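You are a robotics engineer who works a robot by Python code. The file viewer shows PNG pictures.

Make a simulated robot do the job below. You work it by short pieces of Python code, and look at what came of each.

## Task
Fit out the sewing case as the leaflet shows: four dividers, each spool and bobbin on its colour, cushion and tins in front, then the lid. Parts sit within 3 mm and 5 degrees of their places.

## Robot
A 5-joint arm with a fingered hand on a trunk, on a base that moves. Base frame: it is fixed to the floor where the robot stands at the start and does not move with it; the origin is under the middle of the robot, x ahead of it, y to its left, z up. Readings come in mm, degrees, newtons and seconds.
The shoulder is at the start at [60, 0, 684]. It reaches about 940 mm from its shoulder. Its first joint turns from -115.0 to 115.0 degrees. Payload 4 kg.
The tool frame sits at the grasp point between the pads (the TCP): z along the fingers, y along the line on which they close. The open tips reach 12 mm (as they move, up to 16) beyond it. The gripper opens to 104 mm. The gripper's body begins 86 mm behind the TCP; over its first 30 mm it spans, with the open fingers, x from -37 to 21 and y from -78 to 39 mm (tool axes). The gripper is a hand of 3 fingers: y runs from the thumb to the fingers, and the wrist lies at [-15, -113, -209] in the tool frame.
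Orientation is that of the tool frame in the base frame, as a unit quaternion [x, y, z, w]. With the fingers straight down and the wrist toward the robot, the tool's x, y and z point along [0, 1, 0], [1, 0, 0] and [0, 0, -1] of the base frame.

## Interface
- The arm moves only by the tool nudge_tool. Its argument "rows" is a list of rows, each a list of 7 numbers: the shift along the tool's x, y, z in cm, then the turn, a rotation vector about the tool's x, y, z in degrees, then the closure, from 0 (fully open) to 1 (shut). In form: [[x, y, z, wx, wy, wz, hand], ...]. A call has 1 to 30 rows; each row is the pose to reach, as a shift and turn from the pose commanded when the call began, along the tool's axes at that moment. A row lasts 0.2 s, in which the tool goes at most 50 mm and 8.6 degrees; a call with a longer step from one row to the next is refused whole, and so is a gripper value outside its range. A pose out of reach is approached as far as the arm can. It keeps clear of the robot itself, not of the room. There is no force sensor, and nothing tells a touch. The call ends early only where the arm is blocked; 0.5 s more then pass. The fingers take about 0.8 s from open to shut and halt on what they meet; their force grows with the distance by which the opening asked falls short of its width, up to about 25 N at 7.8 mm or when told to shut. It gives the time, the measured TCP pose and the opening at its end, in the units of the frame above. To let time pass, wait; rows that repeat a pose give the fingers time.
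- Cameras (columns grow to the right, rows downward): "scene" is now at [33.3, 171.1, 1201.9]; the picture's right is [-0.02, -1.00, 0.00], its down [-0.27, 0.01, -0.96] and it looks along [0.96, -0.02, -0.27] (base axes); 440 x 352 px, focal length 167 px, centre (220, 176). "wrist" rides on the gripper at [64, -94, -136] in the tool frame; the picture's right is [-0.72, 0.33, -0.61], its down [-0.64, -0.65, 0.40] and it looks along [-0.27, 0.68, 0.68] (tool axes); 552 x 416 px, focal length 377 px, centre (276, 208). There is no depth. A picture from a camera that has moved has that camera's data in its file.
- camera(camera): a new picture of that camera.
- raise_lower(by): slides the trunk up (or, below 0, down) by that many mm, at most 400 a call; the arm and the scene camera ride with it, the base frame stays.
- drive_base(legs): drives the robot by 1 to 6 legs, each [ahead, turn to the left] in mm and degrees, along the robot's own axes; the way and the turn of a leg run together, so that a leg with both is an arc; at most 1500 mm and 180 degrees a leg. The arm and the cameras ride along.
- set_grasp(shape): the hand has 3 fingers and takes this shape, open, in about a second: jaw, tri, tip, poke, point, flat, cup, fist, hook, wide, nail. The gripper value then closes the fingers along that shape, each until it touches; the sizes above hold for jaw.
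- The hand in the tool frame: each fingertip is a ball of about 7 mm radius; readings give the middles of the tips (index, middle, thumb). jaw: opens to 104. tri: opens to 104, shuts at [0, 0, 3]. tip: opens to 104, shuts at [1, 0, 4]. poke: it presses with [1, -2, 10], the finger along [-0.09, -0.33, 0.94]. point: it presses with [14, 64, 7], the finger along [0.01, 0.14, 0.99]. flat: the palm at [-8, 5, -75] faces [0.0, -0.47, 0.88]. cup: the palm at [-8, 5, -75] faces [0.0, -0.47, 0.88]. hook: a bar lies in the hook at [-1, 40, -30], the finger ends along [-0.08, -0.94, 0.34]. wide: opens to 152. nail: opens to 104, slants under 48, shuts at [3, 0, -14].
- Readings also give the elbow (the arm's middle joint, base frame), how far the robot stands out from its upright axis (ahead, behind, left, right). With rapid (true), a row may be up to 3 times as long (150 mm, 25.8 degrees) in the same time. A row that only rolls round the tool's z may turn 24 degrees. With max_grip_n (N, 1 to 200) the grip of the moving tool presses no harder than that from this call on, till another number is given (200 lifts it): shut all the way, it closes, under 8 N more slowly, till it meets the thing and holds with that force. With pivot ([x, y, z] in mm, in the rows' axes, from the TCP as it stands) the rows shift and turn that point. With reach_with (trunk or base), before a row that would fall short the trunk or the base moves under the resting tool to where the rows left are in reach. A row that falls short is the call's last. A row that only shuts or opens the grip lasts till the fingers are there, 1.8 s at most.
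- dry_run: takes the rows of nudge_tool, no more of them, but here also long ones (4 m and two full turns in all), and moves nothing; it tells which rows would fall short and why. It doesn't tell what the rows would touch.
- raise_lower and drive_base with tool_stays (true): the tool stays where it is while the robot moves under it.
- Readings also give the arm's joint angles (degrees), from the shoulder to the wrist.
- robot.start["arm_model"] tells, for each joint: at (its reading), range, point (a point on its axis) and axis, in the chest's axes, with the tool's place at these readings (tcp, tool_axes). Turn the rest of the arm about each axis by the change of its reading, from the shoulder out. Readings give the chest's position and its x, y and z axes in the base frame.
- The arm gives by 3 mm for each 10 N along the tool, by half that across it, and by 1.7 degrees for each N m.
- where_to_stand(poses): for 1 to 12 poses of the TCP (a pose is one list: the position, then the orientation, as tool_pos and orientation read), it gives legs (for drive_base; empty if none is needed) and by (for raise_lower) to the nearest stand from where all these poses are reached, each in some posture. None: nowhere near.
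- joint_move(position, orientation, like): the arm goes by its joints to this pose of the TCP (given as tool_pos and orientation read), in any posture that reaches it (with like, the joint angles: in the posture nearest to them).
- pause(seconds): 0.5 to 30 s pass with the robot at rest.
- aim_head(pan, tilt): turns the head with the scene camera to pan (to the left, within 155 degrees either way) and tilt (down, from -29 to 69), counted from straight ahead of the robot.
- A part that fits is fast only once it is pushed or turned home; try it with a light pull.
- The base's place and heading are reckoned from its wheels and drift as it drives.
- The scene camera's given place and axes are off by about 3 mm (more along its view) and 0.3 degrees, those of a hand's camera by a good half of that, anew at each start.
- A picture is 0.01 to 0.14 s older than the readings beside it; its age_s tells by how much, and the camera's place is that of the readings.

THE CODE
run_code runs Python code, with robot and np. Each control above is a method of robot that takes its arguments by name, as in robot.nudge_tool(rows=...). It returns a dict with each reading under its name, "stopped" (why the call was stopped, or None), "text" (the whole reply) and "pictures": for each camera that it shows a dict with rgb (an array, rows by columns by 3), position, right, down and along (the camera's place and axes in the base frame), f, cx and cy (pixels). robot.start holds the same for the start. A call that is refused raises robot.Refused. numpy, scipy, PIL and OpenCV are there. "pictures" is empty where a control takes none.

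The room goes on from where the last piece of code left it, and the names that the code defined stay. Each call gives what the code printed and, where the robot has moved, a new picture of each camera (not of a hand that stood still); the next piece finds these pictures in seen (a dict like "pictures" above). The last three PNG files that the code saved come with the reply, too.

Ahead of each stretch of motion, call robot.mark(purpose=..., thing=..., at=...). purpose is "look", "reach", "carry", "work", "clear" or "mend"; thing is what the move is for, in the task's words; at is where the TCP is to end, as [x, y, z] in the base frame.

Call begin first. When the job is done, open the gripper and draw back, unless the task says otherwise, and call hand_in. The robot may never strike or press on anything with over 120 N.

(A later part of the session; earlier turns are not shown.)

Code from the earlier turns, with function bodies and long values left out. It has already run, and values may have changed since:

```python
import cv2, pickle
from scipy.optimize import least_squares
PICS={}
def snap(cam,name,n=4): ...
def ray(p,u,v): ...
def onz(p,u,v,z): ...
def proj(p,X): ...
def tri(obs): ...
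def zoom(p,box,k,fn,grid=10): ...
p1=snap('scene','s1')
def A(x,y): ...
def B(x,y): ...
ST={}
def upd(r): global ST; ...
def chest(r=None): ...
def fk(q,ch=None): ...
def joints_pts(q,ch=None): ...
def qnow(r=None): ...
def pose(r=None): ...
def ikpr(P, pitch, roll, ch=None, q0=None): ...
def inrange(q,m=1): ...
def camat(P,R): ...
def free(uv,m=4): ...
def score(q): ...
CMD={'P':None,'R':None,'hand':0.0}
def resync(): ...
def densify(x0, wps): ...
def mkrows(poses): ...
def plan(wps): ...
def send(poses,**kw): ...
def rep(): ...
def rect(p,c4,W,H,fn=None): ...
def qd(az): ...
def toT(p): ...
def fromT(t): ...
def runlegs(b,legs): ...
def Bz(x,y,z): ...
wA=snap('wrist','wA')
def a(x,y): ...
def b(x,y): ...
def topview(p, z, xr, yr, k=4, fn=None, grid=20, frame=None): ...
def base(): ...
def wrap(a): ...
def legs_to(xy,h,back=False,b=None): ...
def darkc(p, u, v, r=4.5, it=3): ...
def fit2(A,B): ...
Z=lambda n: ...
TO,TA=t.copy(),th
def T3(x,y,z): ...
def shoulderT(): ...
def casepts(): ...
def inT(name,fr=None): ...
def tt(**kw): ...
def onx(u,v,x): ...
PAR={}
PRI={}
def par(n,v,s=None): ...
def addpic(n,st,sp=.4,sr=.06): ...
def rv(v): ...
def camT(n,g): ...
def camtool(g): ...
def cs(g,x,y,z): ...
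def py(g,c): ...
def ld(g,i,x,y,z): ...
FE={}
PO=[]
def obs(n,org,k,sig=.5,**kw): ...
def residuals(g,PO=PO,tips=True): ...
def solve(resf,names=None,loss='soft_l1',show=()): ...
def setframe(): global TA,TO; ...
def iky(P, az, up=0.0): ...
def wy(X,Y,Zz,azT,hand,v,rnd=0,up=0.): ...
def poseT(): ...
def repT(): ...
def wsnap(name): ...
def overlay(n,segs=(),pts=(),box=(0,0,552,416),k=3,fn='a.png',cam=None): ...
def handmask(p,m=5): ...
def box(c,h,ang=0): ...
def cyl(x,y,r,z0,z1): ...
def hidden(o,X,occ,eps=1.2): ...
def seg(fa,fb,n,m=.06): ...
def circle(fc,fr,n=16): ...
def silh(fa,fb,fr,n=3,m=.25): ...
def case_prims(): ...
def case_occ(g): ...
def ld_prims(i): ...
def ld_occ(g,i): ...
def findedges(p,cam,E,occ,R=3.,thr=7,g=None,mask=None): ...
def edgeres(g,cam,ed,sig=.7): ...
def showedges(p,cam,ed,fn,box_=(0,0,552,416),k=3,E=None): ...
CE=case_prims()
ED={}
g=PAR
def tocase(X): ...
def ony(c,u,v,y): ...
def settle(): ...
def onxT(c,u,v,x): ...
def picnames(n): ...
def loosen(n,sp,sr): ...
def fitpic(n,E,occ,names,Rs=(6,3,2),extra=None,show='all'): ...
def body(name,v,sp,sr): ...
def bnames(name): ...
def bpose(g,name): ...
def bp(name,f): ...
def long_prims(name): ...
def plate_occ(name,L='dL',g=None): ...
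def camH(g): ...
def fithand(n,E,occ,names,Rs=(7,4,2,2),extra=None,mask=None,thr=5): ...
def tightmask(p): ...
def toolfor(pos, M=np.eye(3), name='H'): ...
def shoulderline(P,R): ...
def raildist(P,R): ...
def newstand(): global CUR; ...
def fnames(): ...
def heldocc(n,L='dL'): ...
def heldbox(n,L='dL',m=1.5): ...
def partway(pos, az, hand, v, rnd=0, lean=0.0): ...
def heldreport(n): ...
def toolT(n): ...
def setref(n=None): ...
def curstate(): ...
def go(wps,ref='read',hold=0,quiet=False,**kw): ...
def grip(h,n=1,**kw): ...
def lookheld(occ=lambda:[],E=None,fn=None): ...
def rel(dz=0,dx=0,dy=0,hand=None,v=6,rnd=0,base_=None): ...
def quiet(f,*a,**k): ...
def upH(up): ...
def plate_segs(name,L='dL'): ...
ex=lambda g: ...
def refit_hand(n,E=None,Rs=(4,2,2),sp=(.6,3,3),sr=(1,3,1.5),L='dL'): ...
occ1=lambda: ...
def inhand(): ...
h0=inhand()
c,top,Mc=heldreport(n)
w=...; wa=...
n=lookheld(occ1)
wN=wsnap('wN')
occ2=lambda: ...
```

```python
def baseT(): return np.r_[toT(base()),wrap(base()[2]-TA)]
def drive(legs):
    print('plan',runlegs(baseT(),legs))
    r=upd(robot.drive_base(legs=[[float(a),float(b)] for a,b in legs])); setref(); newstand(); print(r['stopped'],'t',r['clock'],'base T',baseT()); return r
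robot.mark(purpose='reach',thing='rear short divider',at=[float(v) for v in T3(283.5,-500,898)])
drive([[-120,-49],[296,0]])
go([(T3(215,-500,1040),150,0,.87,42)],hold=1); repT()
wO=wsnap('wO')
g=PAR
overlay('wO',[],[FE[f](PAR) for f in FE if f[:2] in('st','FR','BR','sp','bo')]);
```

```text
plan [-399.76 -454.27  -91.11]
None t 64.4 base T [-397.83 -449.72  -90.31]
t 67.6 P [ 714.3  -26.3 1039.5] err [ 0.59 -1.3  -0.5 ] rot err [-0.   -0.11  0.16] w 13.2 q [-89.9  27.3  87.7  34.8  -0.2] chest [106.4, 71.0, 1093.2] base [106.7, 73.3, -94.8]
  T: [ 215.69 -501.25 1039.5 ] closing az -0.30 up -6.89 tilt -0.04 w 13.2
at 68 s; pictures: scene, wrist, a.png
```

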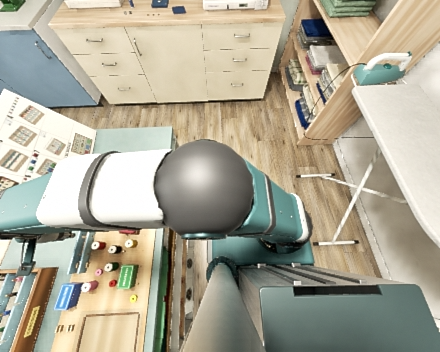

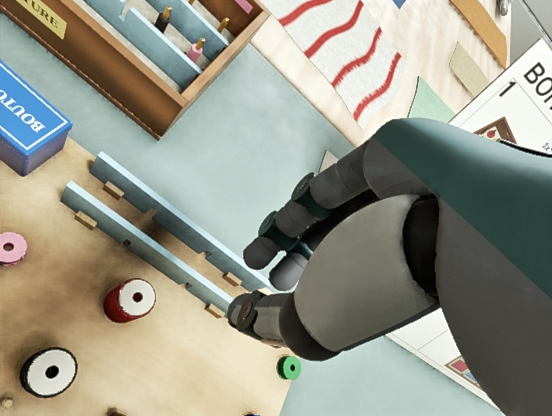

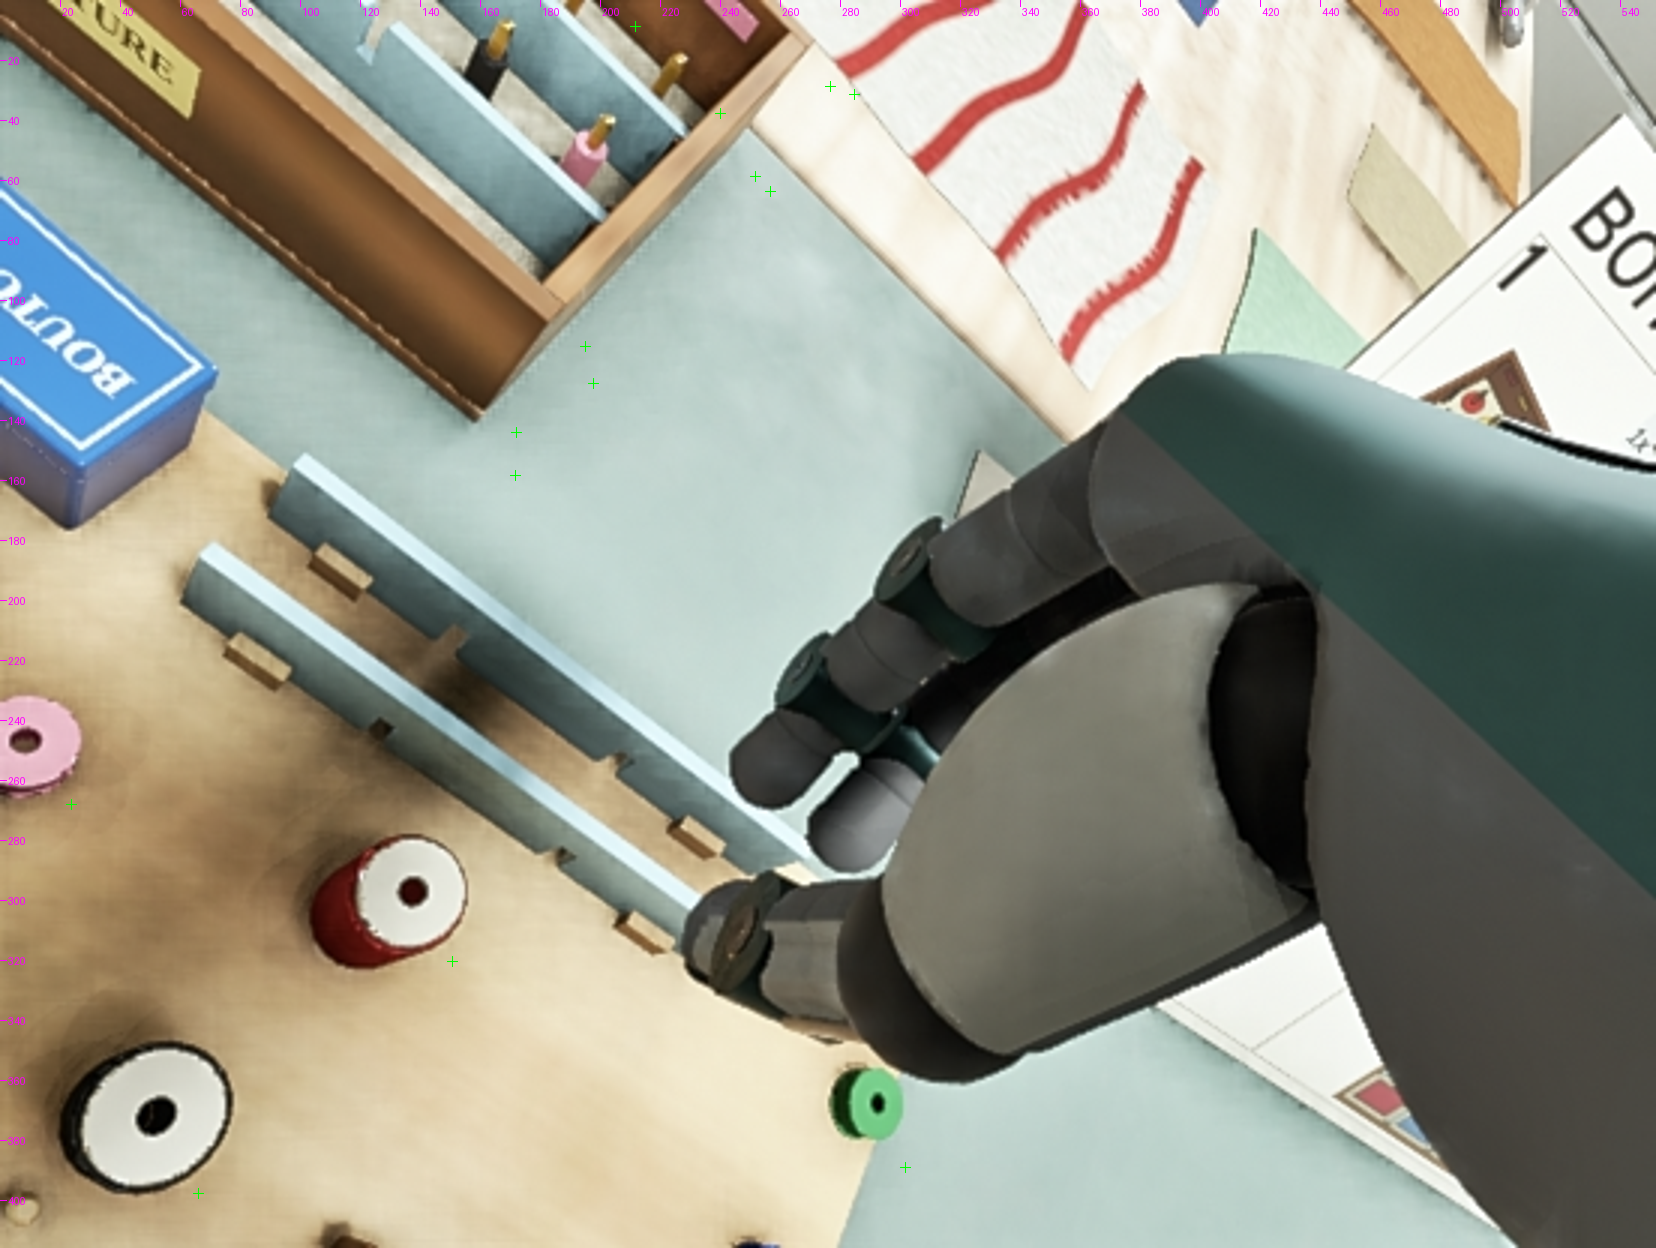

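```python
def addhole(n,f,u,v,r=4): PO.append((n,f,*darkc(PICS[n],u,v,r),.35))
def ptres(n):
    L=[o for o in PO if o[0]==n]
    return lambda g:residuals(g,L,False)
obs('wO',(0,0),3,1.,FRto=(546,320),FRbo=(478,421),BRto=(812,42))
addhole('wO','sp_red',413/3,891/3,5);addhole('wO','sp_black',157/3,1116/3,7);addhole('wO','bo_pink',26/3,741/3,5);addhole('wO','bo_green',878/3,1103/3,3)
loosen('wO',.8,.1)
solve(ptres('wO'),fnames(),show='all')
par('sL',89.3,1);par('sN',30,.3)
def short_prims(name,side=-1):
    E={}; S=lambda f1,f2,n,m=.06:seg(bp(name,f1),bp(name,f2),n,m); T_=lambda g:side*g['dT']
    for s in (1,-1):
        E[f'{name}top{s}']=S(lambda g,s=s:(s*g['dT'],-g['sL'],0),lambda g,s=s:(s*g['dT'],g['sL'],0),20,.03)
        E[f'{name}end{s}']=S(lambda g,s=s:(g['dT'],s*g['sL'],0),lambda g,s=s:(-g['dT'],s*g['sL'],0),2,.4)
        E[f'{name}endv{s}']=S(lambda g,s=s:(T_(g),s*g['sL'],0),lambda g,s=s:(T_(g),s*g['sL'],-g['dH']),5,.15)
        for s2 in (1,-1):
            E[f'{name}n{s}{s2}']=S(lambda g,s=s,s2=s2:(T_(g),s*g['sN']+s2*g['dnb'],-g['dH']+3),lambda g,s=s,s2=s2:(T_(g),s*g['sN']+s2*g['dnb'],-g['dH']+g['dnd']),3,.2)
        E[f'{name}nb{s}']=S(lambda g,s=s:(T_(g),s*g['sN']-g['dnb'],-g['dH']+g['dnd']),lambda g,s=s:(T_(g),s*g['sN']+g['dnb'],-g['dH']+g['dnd']),2,.35)
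    for j,(y0,y1) in enumerate([(-1,-.41),(-.26,.26),(.41,1)]):
        E[f'{name}bot{j}']=S(lambda g,y0=y0:(T_(g),y0*g['sL'],-g['dH']),lambda g,y1=y1:(T_(g),y1*g['sL'],-g['dH']),6)
    return E
body('S1',[249.9,-499.2,902.8,0,0,0],(1.5,1.5,.7),(.1,.5,.4)); body('S2',[283.7,-499.2,902.8,0,0,0],(1.5,1.5,.7),(.1,.5,.4))
def holders(nm,L=62): 
    o,M=bpose(PAR,nm); return [box(o+M@np.array([s*5.5,s2*L,-30]),(2.6,9,4.5),M) for s in (1,-1) for s2 in (1,-1)]
socc=lambda:plate_occ('S1','sL')+plate_occ('S2','sL')+holders('S1',66)+holders('S2',66)
ES={**short_prims('S1'),**short_prims('S2')}
for R_ in (4,2,2):
    ED['wO']=findedges(wO,camT('wO',PAR),{**CE,**ES,**long_prims('D1'),**long_prims('D2')},case_occ(PAR)+occ2()+socc(),R_)
    edA=findedges(wA,camT('wA',PAR),ES,socc(),R_)
    solve(lambda g:np.r_[edgeres(g,camT('wO',g),ED['wO']),edgeres(g,camT('wA',g),edA),ptres('wO')(g)],fnames()+picnames('wO')+bnames('S1')+bnames('S2')+['sL'],show='all')
setframe(); print(baseT(),shoulderT())
showedges(wO,camT('wO',PAR),ED['wO'],'a.png')
print(iky(T3(PAR['S2x'],PAR['S2y']+2.5,898),TA+PAR['S2c'],1.5))
sc=snap('scene','s5')
for uv in [(313,243),(357,242),(300,175),(335,176)]: print('ironing board foot',toT(onz(sc,*uv,10)))
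print('board edge',toT(onz(sc,354,87,850)),toT(onz(sc,420,220,850)))
```

```text
n 14 rms 0.63 | ox5=536.07(0.62) oy5=502.54(0.25) oa5=-3.21(0.07)
n 422 rms 0.65 | ox5=536.19(1.19) oy5=502.97(0.92) oa5=-3.22(0.10) wOpx=0.00(0.80) wOpy=-0.01(0.80) wOpz=0.22(0.31) wOrx=0.08(0.07) wOry=0.01(0.05) wOrz=-0.00(0.10) S1x=249.58(0.21) S1y=-498.96(0.12) S1z=903.05(0.51) S1a=0.00(0.10) S1b=-0.28(0.23) S1c=0.01(0.08) S2x=283.47(0.25) S2y=-498.86(0.12) S2z=903.07(0.50) S2a=0.03(0.10) S2b=-0.37(0.25) S2c=0.03(0.09) sL=89.28(0.14)
n 424 rms 0.44 | ox5=535.96(1.19) oy5=502.90(0.92) oa5=-3.20(0.10) wOpx=0.00(0.80) wOpy=-0.01(0.80) wOpz=0.29(0.31) wOrx=0.08(0.07) wOry=0.02(0.05) wOrz=-0.00(0.10) S1x=249.56(0.21) S1y=-498.92(0.12) S1z=903.08(0.51) S1a=0.00(0.10) S1b=-0.28(0.23) S1c=0.01(0.08) S2x=283.39(0.25) S2y=-498.86(0.12) S2z=903.21(0.50) S2a=0.02(0.10) S2b=-0.38(0.26) S2c=0.02(0.09) sL=89.20(0.14)
n 425 rms 0.44 | ox5=535.96(1.19) oy5=502.91(0.92) oa5=-3.20(0.10) wOpx=0.00(0.80) wOpy=-0.01(0.80) wOpz=0.29(0.31) wOrx=0.08(0.07) wOry=0.02(0.05) wOrz=-0.00(0.10) S1x=249.56(0.21) S1y=-498.93(0.12) S1z=903.08(0.51) S1a=0.00(0.10) S1b=-0.28(0.23) S1c=0.01(0.08) S2x=283.39(0.25) S2y=-498.86(0.12) S2z=903.21(0.50) S2a=0.02(0.10) S2b=-0.38(0.26) S2c=0.01(0.09) sL=89.20(0.14)
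[-404.61 -452.91  -91.6 ] [-406.54 -515.2 ]
(np.float64(141.50450203338542), np.float64(0.35274067857250985), np.float64(0.21211540879178933), array([-91.97,  46.65,  82.5 ,  12.36,   0.35]), np.float64(6.7337729825931044e-12))
ironing board foot [-1026.3   -477.05]
ironing board foot [-1403.56  -466.74]
ironing board foot [-1070.27 -1111.11]
ironing board foot [-1418.5  -1083.25]
board edge [-1069.6  -1304.49] [-1046.86  -531.58]
at 68 s; pictures: a.png
```

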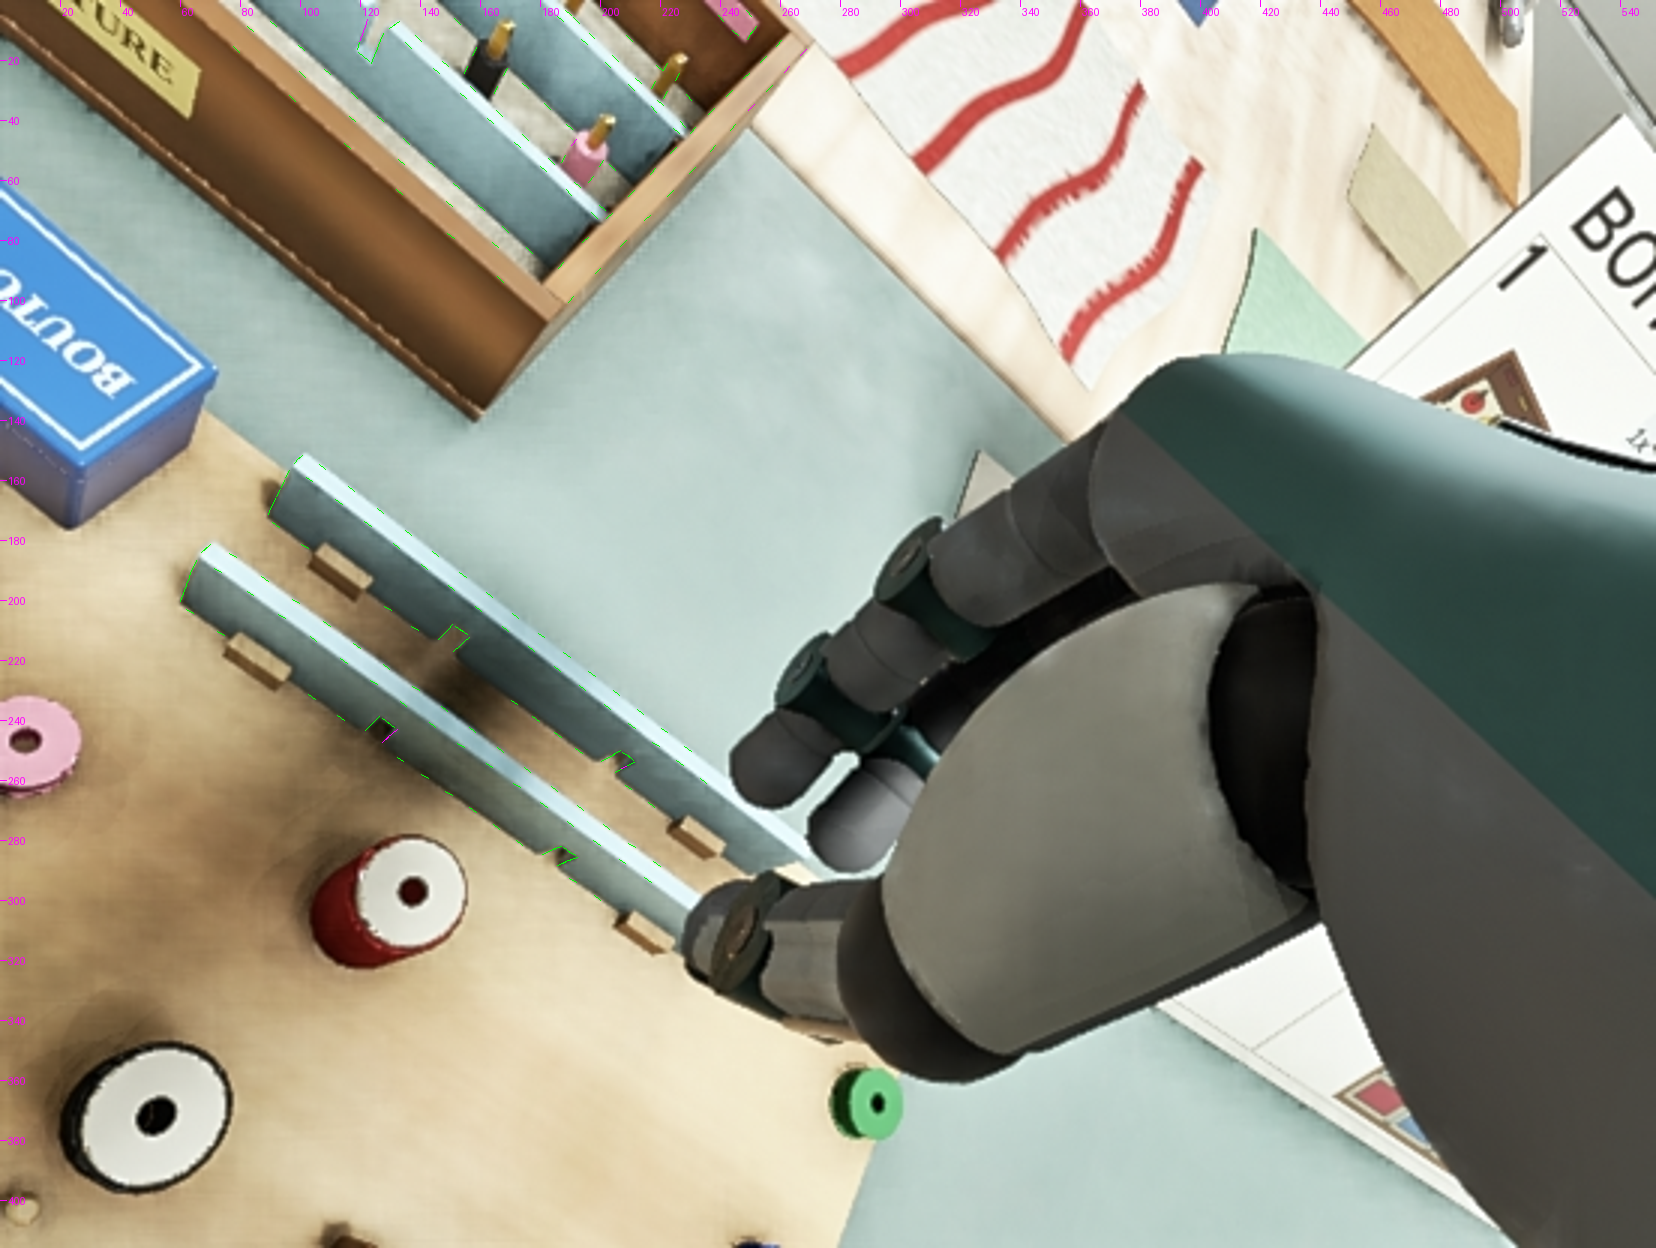

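```python
gx,gy=PAR['S2x']-.3,PAR['S2y']-52
print(iky(T3(gx,gy,898),TA+PAR['S2c'],1.5))
robot.mark(purpose='reach',thing='rear short divider',at=[float(v) for v in T3(gx,gy,898)])
go([wy(gx,gy,945,0,.875,40,25,up=1.5),wy(gx,gy,922,0,.875,16,up=1.5)],ref='wO',hold=1); repT()
wP=wsnap('wP'); loosen('wP',1.2,.12)
quiet(fitpic,'wP',{**CE,**ES},lambda:case_occ(PAR)+occ2()+socc(),picnames('wP'),Rs=(5,3,2)); print(toolT('wP')[0])
go([wy(gx,gy,898,0,.875,12,up=1.5)],ref='wP',hold=1); repT()
r=grip(1.0); print(r['fingertips'])
robot.mark(purpose='carry',thing='rear short divider',at=[float(v) for v in T3(g['cx']-52,g['cy']-45,899)])
go([rel(15,v=10,rnd=5),rel(110,v=35)],ref='keep',hold=1); repT()
wQ=wsnap('wQ'); print(ST['fingertips'])
body('H',[1.2,52,3,3.2,3.6,0.3],(.6,3,3),(1.5,3,1.5))
ed=quiet(fithand,'wQ',short_prims('H'),lambda:plate_occ('H','sL'),bnames('H'),mask=tightmask(wQ))
overlay('wQ',plate_segs('H','sL'),cam=camH(PAR));
```

```text
(np.float64(141.39788879193307), np.float64(-4.965587920665297), np.float64(-3.10337229123165), array([-87.72,  46.75,  82.2 ,  12.45,  -4.97]), np.float64(2.1098772871340912e-13))
t 69.5 P [784.8 -63.7 920.1] err [-3.06 -0.81 -1.9 ] rot err [ 0.14  0.02 -0.41] w 13.2 q [-87.6  44.2  82.7  14.4  -4.7] chest [106.6, 71.0, 1093.2] base [106.7, 73.3, -94.8]
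  T: [ 280.08 -551.84  920.1 ] closing az -0.41 up 1.47 tilt -2.95 w 13.2
n 114 rms 0.37 | wPpx=0.30(0.24) wPpy=0.52(0.35) wPpz=-0.58(0.22) wPrx=0.01(0.10) wPry=-0.01(0.08) wPrz=-0.03(0.05)
[ 281.06 -549.83  920.08]
t 70.5 P [787.9 -63.2 899.5] err [ 0.04 -0.31  1.5 ] rot err [-0.19  0.05  0.4 ] w 13.2 q [-87.6  46.6  82.2  12.6  -5.5] chest [106.7, 70.9, 1093.2] base [106.7, 73.3, -94.8]
  T: [ 283.15 -551.17  899.5 ] closing az 0.40 up 1.46 tilt -3.29 w 13.2
[[5.5, 7.0, 3.5], [-11.7, 7.5, 3.9], [-1.2, -7.2, 3.1]]
t 73.4 P [ 789.6  -63.6 1010.4] err [ 1.74 -0.71  2.4 ] rot err [-0.19  0.05  0.4 ] w 0.3 q [-87.6  37.9  78.   25.6  -5.4] chest [106.6, 71.0, 1093.2] base [106.7, 73.3, -94.8]
  T: [ 284.87 -551.47 1010.4 ] closing az 0.40 up 1.46 tilt -3.29 w 0.3
[[5.5, 7.0, 3.5], [-11.5, 6.6, 4.4], [-1.2, -7.2, 3.1]]
n 28 rms 0.49 | Hx=0.04(0.39) Hy=52.05(0.43) Hz=2.52(0.52) Ha=1.77(0.87) Hb=-3.21(0.42) Hc=-0.77(0.49)
at 73 s; pictures: scene, wrist, a.png
```

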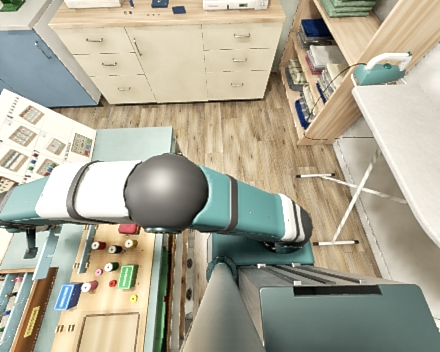

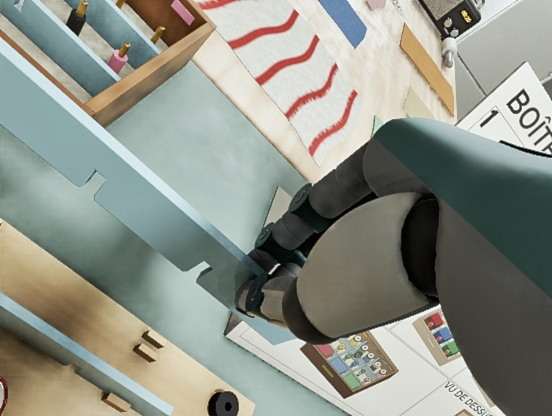

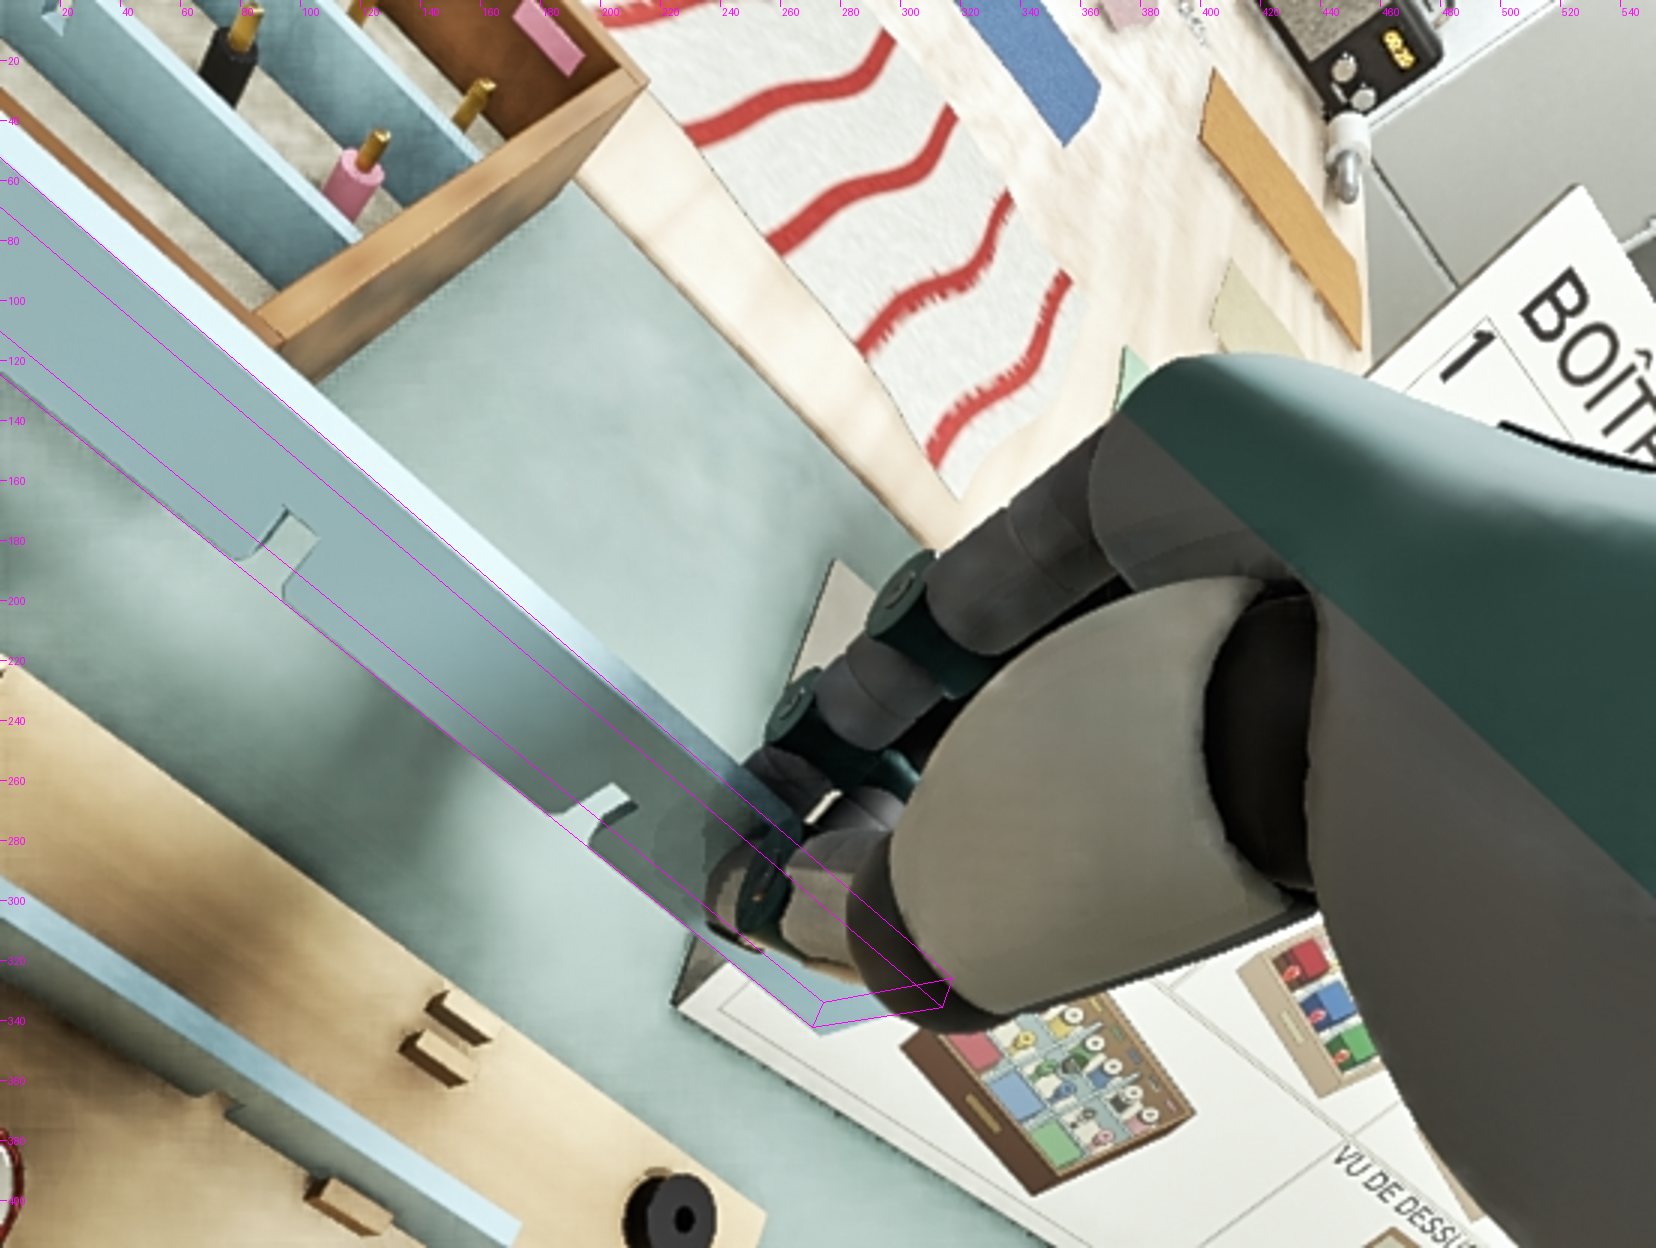

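```python
def refit_short(n,Rs=(4,2,2),show=False):
    body('H',[PAR[k] for k in bnames('H')],(.6,3,3),(1,3,1.5)); PRI['Hx']=(1.0,.6)
    M=tightmask(PICS[n]); cv2.fillPoly(M,[np.array([(240,322),(285,334),(297,340),(297,360),(240,360)])],0)
    return fithand(n,short_prims('H'),lambda:plate_occ('H','sL'),bnames('H'),Rs=Rs,mask=M,thr=4)
body('H',[1.2,52,8.4,3.2,3.6,0.0],(.6,3,3),(1.5,3,1.5))
ed=refit_short('wQ',(5,3,2,2))
showedges(wQ,camH(PAR),ed,'a.png')
Pd,Rd=toolfor([g['cx'],g['cy']-45,904],rv([0,0,g['ca']-90])); W,d=shoulderline(Pd,Rd); print(Pd,W,d)
def standfor(W,d,Yb,h):
    u=np.array([np.cos(np.radians(h)),np.sin(np.radians(h))]); t_=(W[1]-(Yb+60*u[1]))/d[1]; S=W-t_*d; return S-60*u,t_
print(standfor(W,d,400,180),baseT())
```

```text
n 57 rms 0.97 | 
n 57 rms 0.62 | 
n 58 rms 0.52 | 
n 58 rms 0.53 | Hx=1.87(0.32) Hy=51.55(0.19) Hz=6.56(0.42) Ha=2.47(0.36) Hb=3.65(0.28) Hc=-0.56(0.24)
[ 401.5  -333.28  899.59] [ 392.07 -252.49] [-0.04 -1.  ]
(array([479.09, 400.  ]), np.float64(653.0448282542471)) [-404.61 -452.91  -91.6 ]
at 73 s; pictures: a.png
```

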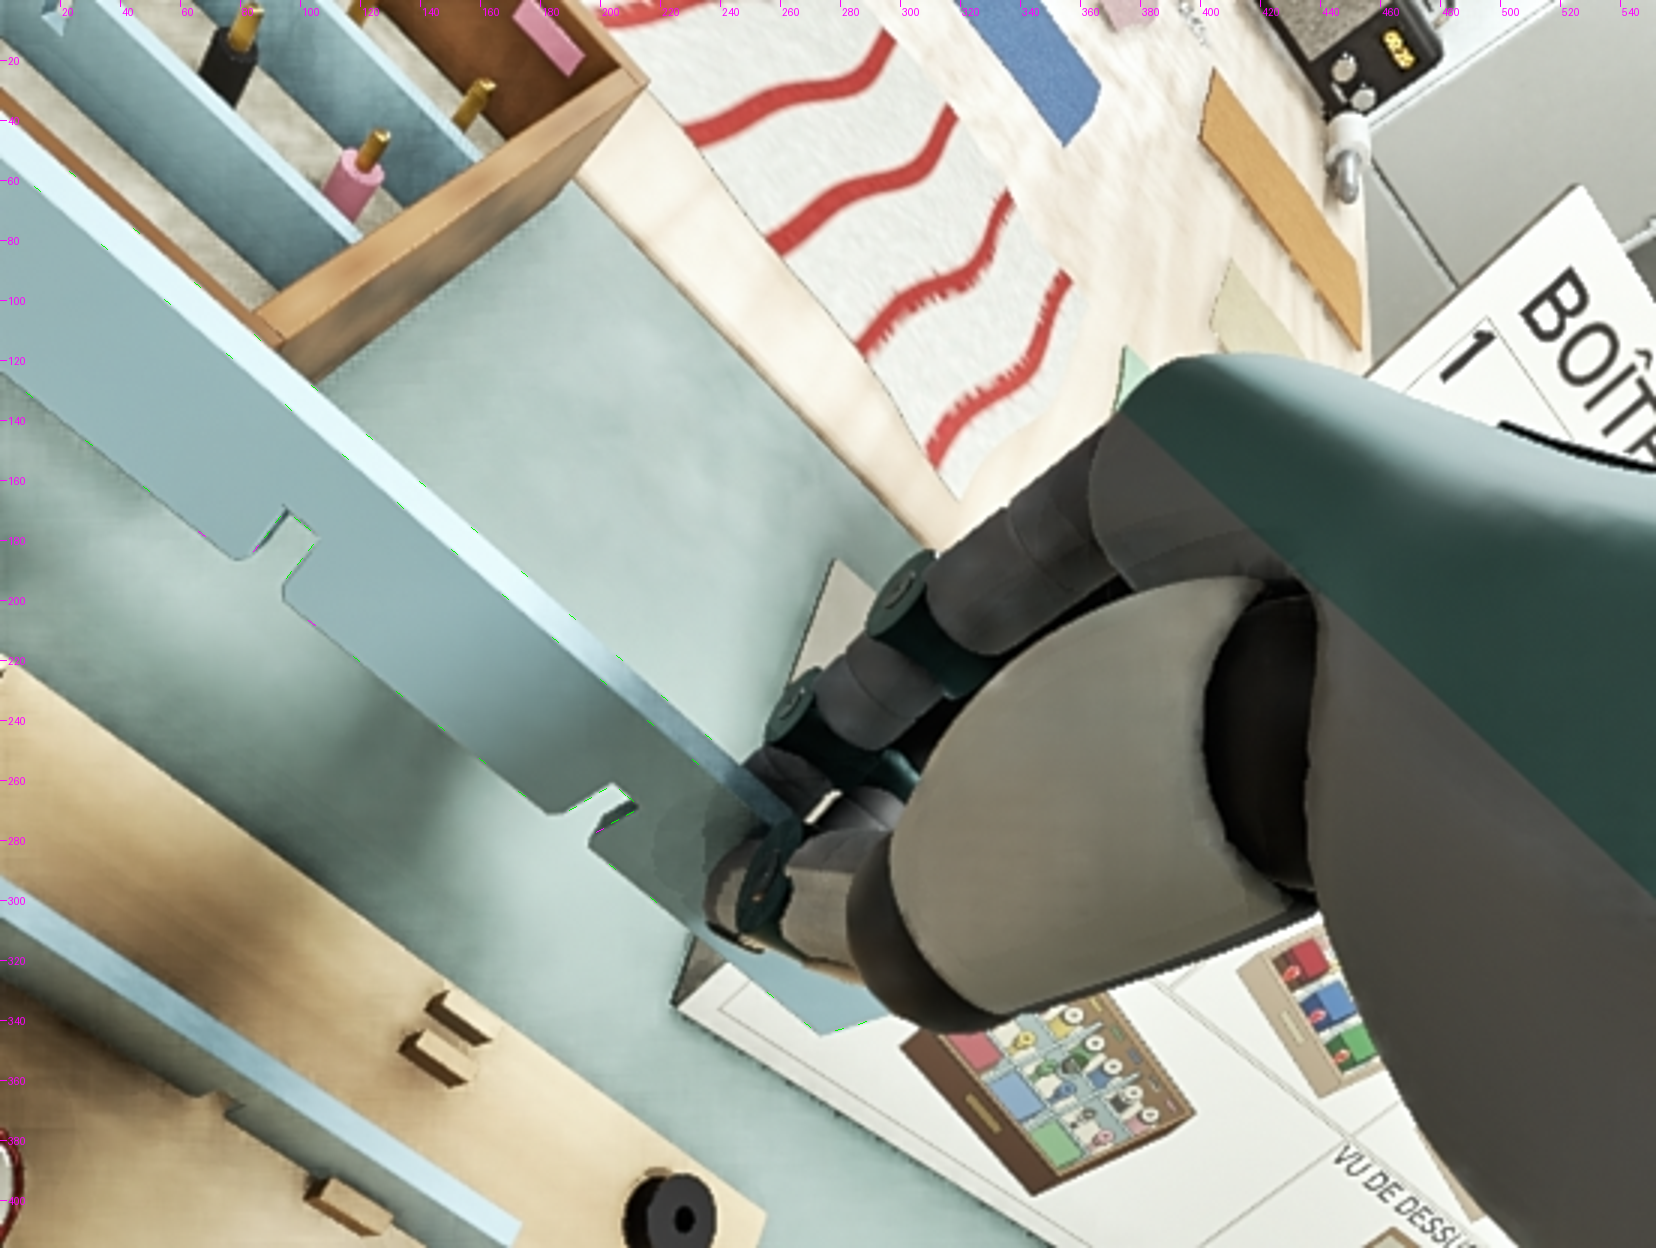

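```python
b0=baseT(); th_=wrap(180-b0[2])
s=least_squares(lambda x:runlegs(b0,[[x[0],0],[400*np.radians(th_),th_],[x[1],0]])[:2]-(200,400),[-450,-200]); print(s.x,th_)
drive([[s.x[0],0],[400*np.radians(th_),th_],[s.x[1],0]]); repT()
wR=wsnap('wR')
overlay('wR',[],[FE[f](PAR) for f in FE if f[:2] in('FR','sp','bo') and (FE[f](PAR)-camT('wR',PAR)['position'])@camT('wR',PAR)['along']>30]);
```

```text
[-464.26 -191.81] -88.40029946777895
plan [ 200.  400. -180.]
None t 81.5 base T [ 200.24  401.49 -178.  ]
  T: [ 150.68 -292.16 1008.8 ] closing az -85.96 up 1.35 tilt -3.45 w 0.3
at 82 s; pictures: scene, wrist, a.png
```

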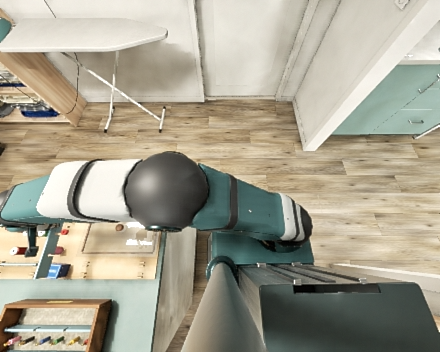

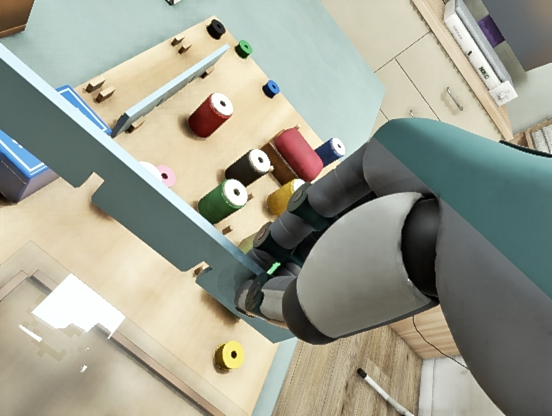

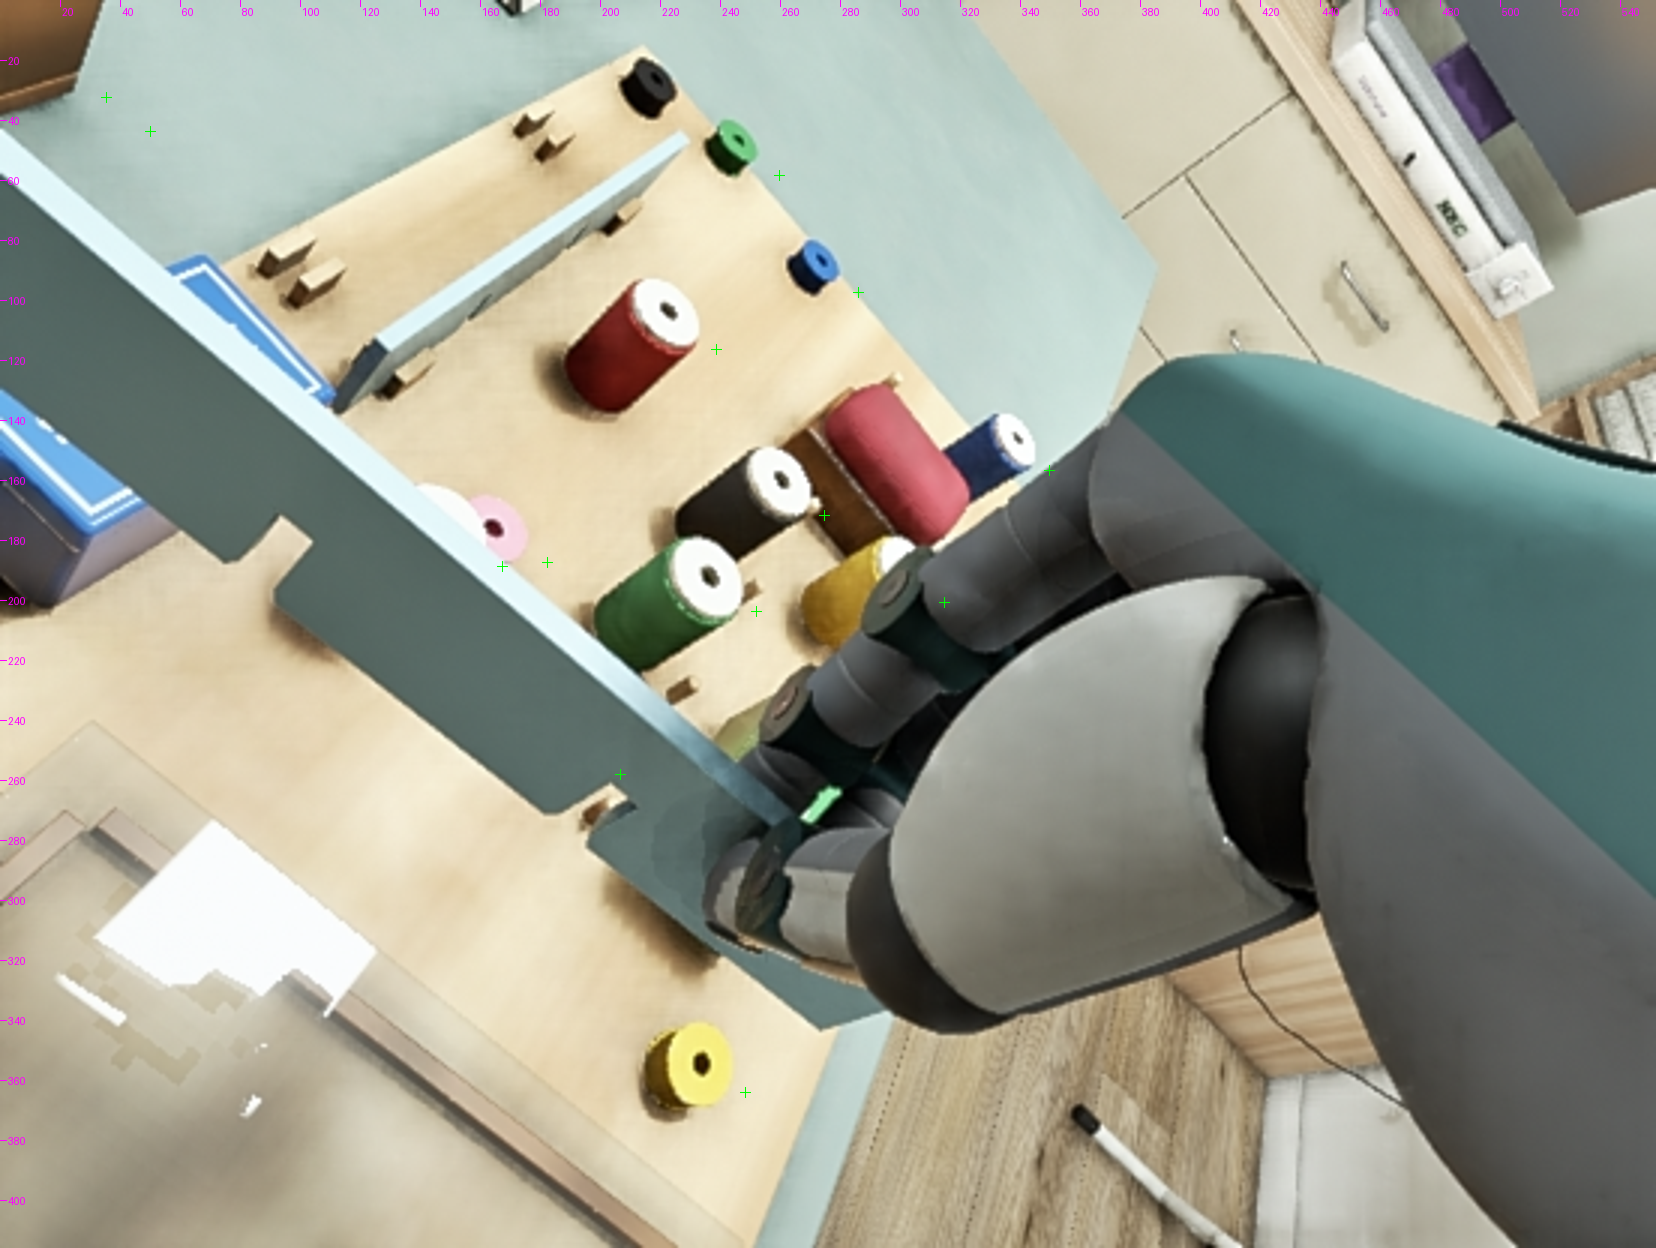

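```python
for f,(x,y),r_ in [('sp_red',(669,311),3.5),('sp_black',(782,480),3.5),('sp_green',(709,576),3.5),('sp_blue',(1018,438),2.5),('bo_pink',(493,527),3.5),('bo_yellow',(702,1063),4),('bo_green',(739,141),2.2),('bo_blue',(823,260),2.2)]: addhole('wR',f,x/3,y/3,r_)
obs('wR',(0,0),3,1.,FRbo=(75,92))
X=onz(camT('wA',PAR),820/3,419/3,882); par('bo_blackx',X[0],50); par('bo_blacky',X[1],50); FE['bo_black']=lambda g:np.array([g['bo_blackx'],g['bo_blacky'],g['zbo']])
obs('wA',(0,0),3,.6,bo_black=(820,419)); obs('wR',(0,0),3,.6,bo_black=(656,80))
loosen('wR',.8,.1)
solve(ptres('wR'),fnames(),show='all')
for n in ('wA','wB','w3','wC','wD','wE'): loosen(n,.7,.08)
parts=[k+a_ for k in FE if k[:3] in('sp_','bo_') for a_ in 'xy']
nm=parts+['zsp','zbo']+fnames()+picnames('wR')+picnames('wA')+picnames('wB')+picnames('w3')
solve(lambda g:np.r_[residuals(g,tips=False),edgeres(g,camT('wB',g),ED['wB'])],nm,show=parts+['zsp','zbo']+fnames()+['wApz','wBpz','wRpz'])
setframe(); print(baseT())
quiet(refit_short,'wR')
Pd,Rd=toolfor([g['cx'],g['cy']-45,904],rv([0,0,g['ca']-90])); print(raildist(Pd,Rd))
```

```text
n 20 rms 0.87 | ox6=545.75(0.54) oy6=503.88(0.23) oa6=-2.17(0.06)
n 381 rms 0.58 | sp_redx=207.61(0.22) sp_redy=-495.43(0.21) sp_blackx=145.87(0.13) sp_blacky=-479.39(0.17) sp_greenx=146.44(0.19) sp_greeny=-425.19(0.18) sp_yellowx=91.65(0.21) sp_yellowy=-496.79(0.24) sp_bluex=73.84(0.28) sp_bluey=-615.86(0.47) bo_pinkx=197.10(0.21) bo_pinky=-409.31(0.16) bo_greenx=240.61(0.33) bo_greeny=-656.17(0.54) bo_bluex=181.18(0.30) bo_bluey=-643.57(0.54) sp_pinkx=206.30(0.36) sp_pinky=-371.38(0.31) bo_redx=142.56(0.32) bo_redy=-373.96(0.32) bo_yellowx=63.41(0.28) bo_yellowy=-328.11(0.31) bo_blackx=278.30(0.63) bo_blacky=-636.66(0.81) zsp=913.09(0.69) zbo=881.09(0.76) ox6=545.90(1.26) oy6=503.00(1.07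) oa6=-2.17(0.13) wApz=-0.18(0.45) wBpz=-0.08(0.34) wRpz=0.34(0.56)
[ 197.51  397.36 -179.03]
n 58 rms 0.39 | Hx=1.58(0.32) Hy=51.77(0.19) Hz=6.23(0.42) Ha=2.56(0.35) Hb=4.21(0.28) Hc=0.43(0.24)
(np.float64(-293.96007293252325), np.float64(652.6208284235763), array([491.43, 402.32]))
at 82 s; pictures: none, as the robot has not moved
```

```python
drive([[-287,0]]); repT()
wS=wsnap('wS'); loosen('wS',.8,.1)
quiet(refit_short,'wS')
def plate2(name):  # a long divider as seen from any side
    E=long_prims(name); return {k:v for k,v in E.items() if 'top' in k or 'nt' in k}
CE2={**CE,**plate2('D1'),**plate2('D2')}
quiet(fitpic,'wS',CE2,lambda:case_occ(PAR)+occ2()+heldbox('wS','sL'),fnames()+picnames('wS'),Rs=(8,4,2,2)); setframe(); heldreport('wS')
showedges(wS,camT('wS',PAR),ED['wS'],'a.png')
w=partway(cs(g,0,-45,964.5),g['ca']-90,1,20); print(partway.tilt,partway.q,baseT())
```

```text
plan [ 484.47  402.2  -179.03]
None t 83.5 base T [ 479.49  403.13 -178.83]
  T: [ 419.49 -290.54 1009.1 ] closing az -86.87 up 1.46 tilt -3.34 w 0.3
n 58 rms 0.62 | Hx=1.69(0.32) Hy=51.87(0.20) Hz=6.07(0.43) Ha=2.44(0.36) Hb=4.36(0.28) Hc=0.35(0.24)
n 162 rms 0.71 | ox7=544.59(1.01) oy7=504.10(1.25) oa7=-2.23(0.11) wSpx=0.00(0.80) wSpy=-0.00(0.80) wSpz=-1.85(0.28) wSrx=-0.20(0.08) wSry=-0.02(0.08) wSrz=0.00(0.10)
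held in case frame: x 20.92 y -1.71 top 1011.26 | az -86.75 tilt -0.91 lean 2.84
0.30316850449005694 [-86.01  47.29  70.89  20.39  -3.25] [ 480.45  402.56 -178.77]
at 84 s; pictures: scene, wrist, a.png
```

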